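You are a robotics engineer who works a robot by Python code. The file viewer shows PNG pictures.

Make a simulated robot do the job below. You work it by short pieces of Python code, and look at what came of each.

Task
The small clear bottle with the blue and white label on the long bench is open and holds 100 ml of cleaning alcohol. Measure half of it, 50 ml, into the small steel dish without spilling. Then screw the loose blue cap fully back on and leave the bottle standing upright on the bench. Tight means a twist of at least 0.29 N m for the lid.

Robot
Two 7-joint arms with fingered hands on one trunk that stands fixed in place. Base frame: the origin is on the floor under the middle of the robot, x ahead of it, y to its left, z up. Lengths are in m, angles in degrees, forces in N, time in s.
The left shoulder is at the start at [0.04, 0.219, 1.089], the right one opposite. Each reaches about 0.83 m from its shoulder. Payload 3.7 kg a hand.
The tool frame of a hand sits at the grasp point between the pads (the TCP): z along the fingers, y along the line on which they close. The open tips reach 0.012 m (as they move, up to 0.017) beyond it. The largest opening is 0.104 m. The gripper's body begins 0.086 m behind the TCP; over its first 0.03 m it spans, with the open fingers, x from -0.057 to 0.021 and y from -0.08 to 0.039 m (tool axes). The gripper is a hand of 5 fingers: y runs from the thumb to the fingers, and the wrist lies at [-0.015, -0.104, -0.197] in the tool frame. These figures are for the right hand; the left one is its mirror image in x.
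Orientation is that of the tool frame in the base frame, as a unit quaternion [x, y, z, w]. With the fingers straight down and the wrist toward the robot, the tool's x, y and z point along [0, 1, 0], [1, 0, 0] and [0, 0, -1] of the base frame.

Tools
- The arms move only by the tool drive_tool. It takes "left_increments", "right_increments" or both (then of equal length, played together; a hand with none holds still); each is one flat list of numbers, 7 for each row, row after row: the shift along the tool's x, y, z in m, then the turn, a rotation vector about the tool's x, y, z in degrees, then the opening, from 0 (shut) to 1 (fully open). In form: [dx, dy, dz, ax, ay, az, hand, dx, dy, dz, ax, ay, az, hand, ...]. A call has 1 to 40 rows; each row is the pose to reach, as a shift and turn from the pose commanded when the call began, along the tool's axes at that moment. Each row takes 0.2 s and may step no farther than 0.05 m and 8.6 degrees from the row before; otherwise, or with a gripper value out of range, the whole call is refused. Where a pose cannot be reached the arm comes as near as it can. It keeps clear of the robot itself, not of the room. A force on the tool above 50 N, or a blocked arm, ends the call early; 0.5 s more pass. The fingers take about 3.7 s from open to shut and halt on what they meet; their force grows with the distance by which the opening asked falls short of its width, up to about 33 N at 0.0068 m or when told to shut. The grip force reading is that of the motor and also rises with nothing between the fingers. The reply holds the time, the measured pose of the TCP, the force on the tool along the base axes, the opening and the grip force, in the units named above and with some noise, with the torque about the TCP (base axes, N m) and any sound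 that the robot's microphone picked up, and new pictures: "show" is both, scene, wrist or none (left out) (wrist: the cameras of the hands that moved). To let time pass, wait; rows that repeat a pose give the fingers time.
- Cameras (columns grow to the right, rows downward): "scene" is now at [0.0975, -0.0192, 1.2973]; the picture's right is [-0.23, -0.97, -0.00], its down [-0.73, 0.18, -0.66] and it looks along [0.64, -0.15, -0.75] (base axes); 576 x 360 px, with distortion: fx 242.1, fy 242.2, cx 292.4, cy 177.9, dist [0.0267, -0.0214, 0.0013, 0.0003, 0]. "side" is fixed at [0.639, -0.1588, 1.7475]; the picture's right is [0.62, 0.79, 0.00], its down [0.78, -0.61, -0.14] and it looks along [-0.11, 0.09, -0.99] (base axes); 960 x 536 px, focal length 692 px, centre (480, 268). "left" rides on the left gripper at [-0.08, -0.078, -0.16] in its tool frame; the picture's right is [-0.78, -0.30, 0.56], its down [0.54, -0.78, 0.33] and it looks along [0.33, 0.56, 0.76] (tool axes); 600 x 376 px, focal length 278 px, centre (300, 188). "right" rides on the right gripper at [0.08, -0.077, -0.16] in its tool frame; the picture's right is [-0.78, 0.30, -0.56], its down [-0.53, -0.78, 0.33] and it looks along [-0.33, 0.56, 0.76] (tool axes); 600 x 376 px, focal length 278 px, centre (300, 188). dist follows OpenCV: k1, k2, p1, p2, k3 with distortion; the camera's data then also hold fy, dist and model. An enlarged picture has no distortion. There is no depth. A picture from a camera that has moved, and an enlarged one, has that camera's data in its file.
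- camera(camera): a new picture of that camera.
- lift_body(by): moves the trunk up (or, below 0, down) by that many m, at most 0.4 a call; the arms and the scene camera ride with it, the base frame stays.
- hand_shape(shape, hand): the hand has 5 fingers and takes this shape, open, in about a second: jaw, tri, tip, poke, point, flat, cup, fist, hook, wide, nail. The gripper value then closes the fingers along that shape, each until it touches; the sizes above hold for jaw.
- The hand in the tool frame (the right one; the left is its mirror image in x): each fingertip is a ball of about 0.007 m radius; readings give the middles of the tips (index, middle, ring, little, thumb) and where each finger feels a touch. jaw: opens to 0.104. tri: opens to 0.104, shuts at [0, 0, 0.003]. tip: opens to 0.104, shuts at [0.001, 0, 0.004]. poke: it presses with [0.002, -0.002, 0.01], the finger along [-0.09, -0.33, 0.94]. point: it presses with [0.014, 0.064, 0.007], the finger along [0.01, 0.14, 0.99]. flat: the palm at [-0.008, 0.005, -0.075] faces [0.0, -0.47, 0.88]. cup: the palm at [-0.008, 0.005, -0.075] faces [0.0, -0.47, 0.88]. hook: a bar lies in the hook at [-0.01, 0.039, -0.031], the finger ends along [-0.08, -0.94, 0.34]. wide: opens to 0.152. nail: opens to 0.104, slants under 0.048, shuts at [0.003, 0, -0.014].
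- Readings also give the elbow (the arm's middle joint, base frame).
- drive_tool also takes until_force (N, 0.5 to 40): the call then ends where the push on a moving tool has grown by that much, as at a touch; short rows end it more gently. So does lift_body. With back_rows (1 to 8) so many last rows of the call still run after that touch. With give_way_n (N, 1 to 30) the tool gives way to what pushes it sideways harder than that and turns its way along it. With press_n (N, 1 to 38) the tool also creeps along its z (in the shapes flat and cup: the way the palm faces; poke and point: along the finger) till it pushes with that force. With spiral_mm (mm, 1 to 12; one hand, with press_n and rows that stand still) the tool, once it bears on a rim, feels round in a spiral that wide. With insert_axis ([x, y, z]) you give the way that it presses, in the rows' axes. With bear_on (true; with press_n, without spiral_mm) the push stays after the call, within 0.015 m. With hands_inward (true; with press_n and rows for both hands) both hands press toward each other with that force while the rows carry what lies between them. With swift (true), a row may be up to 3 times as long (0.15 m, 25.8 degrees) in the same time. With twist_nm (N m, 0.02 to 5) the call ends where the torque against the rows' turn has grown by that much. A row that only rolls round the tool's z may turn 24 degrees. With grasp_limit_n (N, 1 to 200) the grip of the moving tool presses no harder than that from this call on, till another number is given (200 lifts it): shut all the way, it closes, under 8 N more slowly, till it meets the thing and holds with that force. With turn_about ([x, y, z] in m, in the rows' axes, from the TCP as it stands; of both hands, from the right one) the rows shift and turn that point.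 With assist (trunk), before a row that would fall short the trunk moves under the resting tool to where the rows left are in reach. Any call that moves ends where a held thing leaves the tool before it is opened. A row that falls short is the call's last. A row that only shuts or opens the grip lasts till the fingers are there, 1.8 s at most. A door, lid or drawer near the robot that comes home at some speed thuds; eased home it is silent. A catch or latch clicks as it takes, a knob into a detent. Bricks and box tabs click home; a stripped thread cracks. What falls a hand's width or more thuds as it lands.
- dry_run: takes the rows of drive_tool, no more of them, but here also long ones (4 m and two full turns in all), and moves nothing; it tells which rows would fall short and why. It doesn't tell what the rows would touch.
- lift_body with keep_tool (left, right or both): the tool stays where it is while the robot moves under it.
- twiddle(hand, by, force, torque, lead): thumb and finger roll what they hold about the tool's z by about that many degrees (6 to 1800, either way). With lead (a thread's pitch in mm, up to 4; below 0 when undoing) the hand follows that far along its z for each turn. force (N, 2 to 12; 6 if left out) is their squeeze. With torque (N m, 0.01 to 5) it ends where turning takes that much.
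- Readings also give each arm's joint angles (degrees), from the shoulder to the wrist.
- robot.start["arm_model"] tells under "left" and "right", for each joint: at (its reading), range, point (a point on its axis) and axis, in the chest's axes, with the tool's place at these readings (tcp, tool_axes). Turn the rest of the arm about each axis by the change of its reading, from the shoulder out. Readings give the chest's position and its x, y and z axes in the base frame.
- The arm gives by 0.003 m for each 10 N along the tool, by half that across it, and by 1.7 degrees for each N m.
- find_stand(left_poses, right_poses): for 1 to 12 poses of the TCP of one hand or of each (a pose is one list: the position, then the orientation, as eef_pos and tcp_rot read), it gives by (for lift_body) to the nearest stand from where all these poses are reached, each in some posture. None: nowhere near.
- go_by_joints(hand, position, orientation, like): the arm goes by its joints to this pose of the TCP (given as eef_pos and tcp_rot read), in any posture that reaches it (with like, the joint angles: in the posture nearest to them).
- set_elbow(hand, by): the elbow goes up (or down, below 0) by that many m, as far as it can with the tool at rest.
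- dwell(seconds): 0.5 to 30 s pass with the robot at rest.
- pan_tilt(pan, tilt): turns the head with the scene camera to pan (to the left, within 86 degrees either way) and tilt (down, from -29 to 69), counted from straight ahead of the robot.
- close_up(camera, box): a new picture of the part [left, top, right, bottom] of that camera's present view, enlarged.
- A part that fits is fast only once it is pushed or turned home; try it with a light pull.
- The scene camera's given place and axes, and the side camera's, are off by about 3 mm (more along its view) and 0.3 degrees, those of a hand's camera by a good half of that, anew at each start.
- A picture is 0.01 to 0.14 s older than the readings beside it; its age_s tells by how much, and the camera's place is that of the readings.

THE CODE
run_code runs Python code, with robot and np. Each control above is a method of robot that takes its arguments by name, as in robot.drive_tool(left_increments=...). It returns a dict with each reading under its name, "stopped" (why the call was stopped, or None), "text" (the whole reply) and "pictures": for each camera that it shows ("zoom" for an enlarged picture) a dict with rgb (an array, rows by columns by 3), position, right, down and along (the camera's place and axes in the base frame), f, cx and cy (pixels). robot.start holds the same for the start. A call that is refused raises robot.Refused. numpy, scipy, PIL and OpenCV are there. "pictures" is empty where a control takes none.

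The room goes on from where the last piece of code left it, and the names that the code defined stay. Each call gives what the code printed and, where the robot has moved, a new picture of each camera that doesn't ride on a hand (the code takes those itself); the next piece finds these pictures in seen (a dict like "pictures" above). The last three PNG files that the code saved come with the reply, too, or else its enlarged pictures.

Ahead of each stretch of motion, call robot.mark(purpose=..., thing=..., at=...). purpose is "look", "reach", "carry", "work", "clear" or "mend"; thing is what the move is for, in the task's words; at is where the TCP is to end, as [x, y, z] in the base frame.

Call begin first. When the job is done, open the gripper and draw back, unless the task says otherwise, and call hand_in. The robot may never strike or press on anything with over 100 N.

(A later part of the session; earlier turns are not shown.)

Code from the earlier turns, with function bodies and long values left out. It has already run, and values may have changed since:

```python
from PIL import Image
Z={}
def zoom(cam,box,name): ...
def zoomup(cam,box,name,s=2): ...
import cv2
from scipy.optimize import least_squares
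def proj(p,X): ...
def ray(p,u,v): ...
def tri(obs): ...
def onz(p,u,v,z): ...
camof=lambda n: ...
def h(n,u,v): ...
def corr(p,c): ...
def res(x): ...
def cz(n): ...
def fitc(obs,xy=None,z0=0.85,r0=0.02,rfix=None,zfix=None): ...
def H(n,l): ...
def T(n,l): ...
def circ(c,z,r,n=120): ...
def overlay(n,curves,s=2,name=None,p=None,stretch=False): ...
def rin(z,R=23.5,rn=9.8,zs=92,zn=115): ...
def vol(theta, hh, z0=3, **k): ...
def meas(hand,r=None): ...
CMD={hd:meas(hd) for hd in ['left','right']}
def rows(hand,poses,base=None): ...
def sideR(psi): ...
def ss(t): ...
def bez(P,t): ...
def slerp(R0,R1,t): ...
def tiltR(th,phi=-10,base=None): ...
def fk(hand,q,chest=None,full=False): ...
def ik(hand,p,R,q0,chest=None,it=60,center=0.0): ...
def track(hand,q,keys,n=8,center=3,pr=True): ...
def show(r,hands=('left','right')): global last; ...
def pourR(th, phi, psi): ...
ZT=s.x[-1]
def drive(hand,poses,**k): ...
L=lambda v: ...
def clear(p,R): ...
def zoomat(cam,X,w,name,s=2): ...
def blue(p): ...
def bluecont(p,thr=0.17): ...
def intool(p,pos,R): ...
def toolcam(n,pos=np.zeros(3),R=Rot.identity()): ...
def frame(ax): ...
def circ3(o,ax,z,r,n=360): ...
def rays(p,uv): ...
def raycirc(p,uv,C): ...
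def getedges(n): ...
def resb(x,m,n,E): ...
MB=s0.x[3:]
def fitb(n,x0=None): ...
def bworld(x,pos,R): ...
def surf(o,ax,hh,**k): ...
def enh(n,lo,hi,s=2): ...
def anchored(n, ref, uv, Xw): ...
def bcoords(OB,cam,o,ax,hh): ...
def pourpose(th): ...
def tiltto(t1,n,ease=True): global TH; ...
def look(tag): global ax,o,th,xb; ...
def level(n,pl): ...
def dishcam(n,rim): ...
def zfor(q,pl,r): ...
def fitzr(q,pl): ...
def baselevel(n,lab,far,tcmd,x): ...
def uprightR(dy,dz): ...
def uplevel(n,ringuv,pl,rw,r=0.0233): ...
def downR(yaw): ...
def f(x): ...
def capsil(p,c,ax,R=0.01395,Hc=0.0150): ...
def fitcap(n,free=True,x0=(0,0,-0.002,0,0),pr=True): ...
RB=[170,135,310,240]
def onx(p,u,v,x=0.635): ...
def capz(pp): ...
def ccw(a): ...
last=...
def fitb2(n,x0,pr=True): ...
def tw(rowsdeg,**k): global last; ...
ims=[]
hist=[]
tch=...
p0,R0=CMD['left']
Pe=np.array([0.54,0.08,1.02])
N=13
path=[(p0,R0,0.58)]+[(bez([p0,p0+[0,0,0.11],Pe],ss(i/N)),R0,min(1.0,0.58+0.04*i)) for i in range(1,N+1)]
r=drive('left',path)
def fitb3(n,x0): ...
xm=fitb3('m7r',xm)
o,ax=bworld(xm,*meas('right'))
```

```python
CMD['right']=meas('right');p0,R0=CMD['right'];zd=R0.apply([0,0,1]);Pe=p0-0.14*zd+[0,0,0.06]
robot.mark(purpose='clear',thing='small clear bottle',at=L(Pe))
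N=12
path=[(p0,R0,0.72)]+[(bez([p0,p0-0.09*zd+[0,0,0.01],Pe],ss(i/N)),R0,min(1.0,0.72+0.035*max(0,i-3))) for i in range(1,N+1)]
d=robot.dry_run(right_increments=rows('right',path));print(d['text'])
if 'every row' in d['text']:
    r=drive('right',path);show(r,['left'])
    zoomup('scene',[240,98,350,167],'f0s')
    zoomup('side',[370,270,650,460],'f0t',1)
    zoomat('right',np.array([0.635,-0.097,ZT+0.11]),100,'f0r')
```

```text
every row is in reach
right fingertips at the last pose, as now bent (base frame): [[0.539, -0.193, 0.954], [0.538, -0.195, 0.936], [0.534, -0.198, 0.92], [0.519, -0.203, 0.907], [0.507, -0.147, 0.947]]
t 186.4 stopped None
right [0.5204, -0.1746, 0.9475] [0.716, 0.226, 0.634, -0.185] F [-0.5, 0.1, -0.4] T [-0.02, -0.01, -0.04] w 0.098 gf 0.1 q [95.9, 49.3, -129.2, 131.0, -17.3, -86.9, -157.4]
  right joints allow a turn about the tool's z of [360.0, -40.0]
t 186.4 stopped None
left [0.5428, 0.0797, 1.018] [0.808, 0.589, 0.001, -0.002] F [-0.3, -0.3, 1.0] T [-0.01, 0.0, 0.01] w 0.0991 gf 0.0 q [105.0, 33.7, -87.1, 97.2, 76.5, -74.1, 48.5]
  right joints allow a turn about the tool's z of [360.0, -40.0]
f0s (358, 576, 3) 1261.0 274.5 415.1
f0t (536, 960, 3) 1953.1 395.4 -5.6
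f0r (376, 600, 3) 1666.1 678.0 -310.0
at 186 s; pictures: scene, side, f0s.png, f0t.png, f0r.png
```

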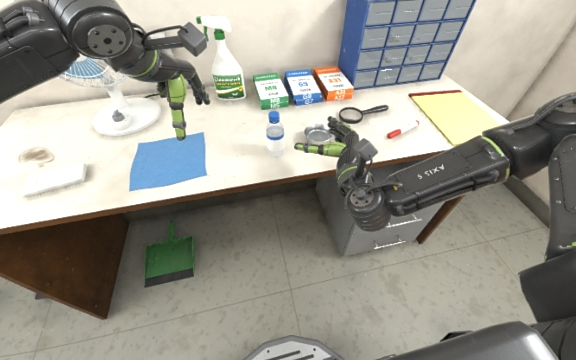

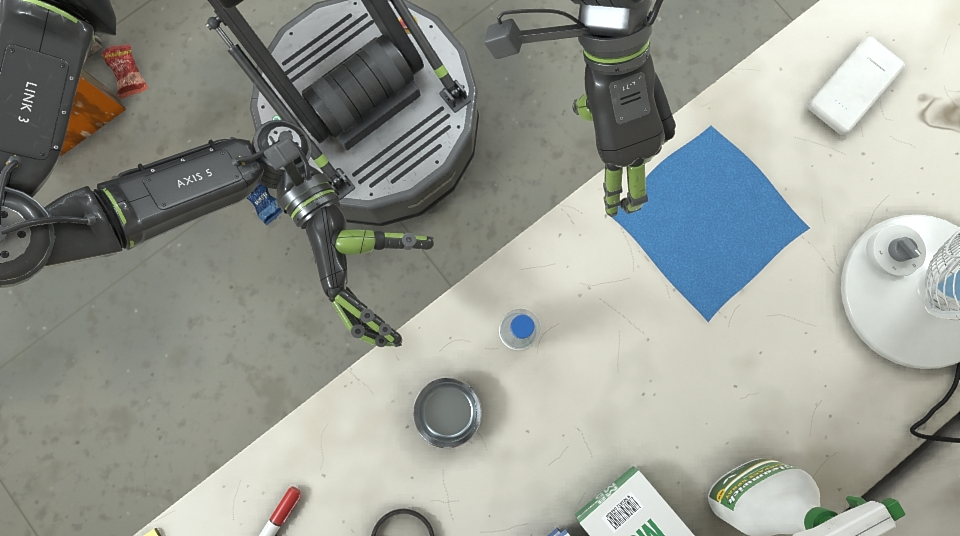

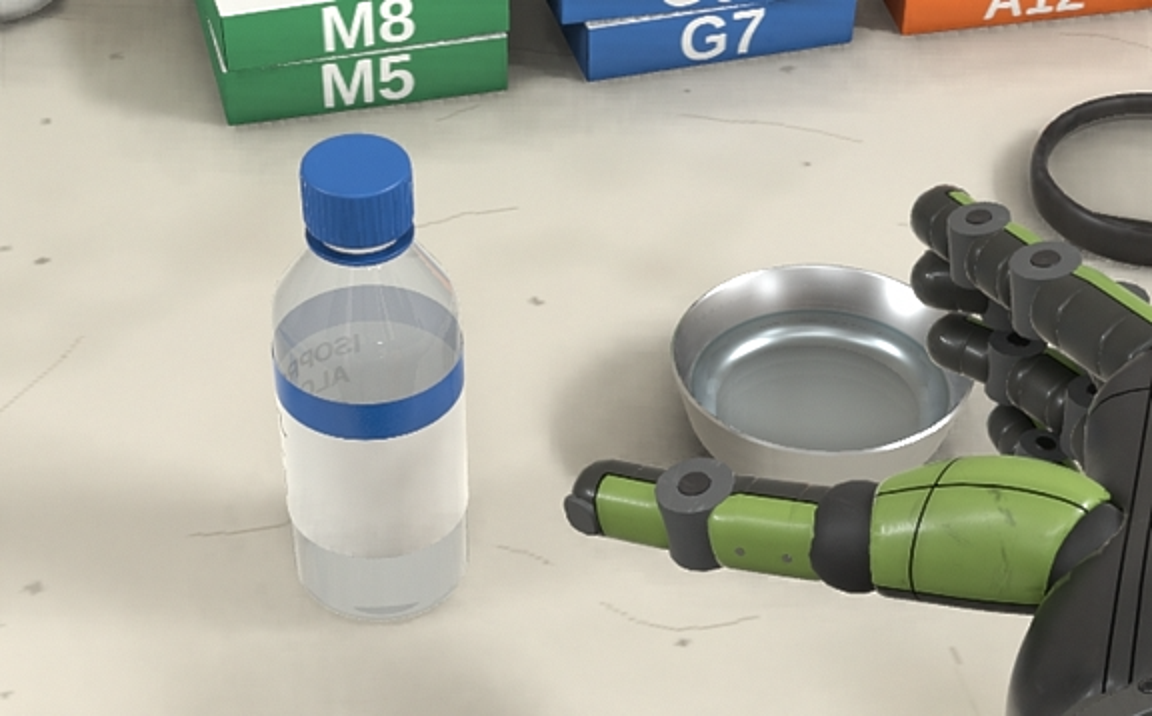

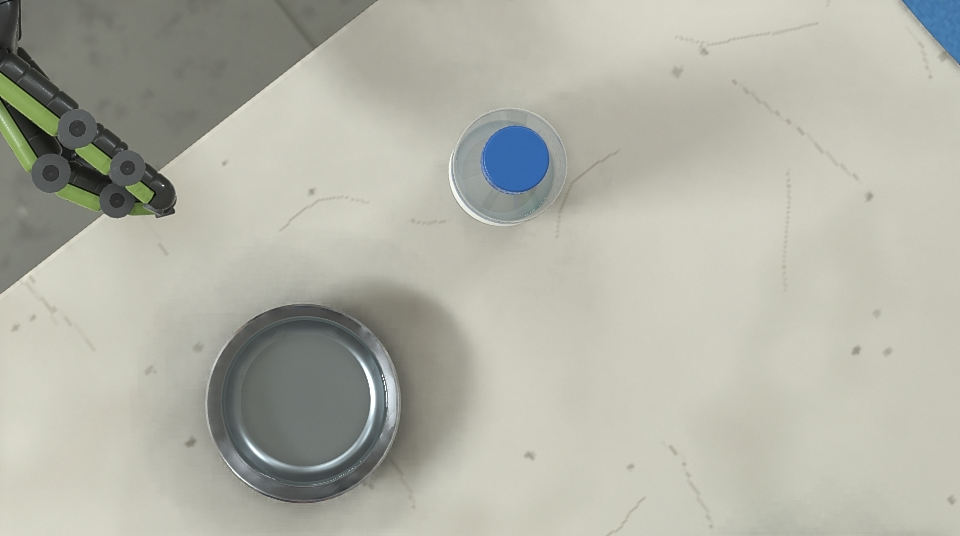

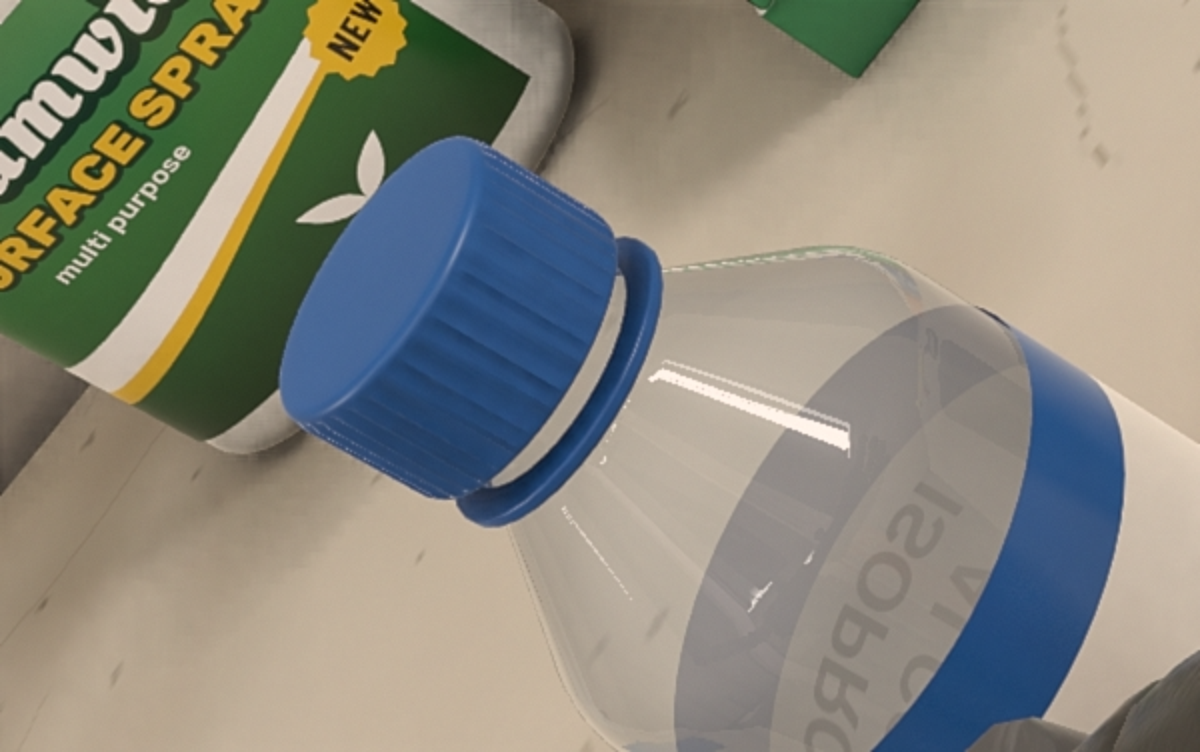

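Request:
hand_in()

```text
Handed in.
```

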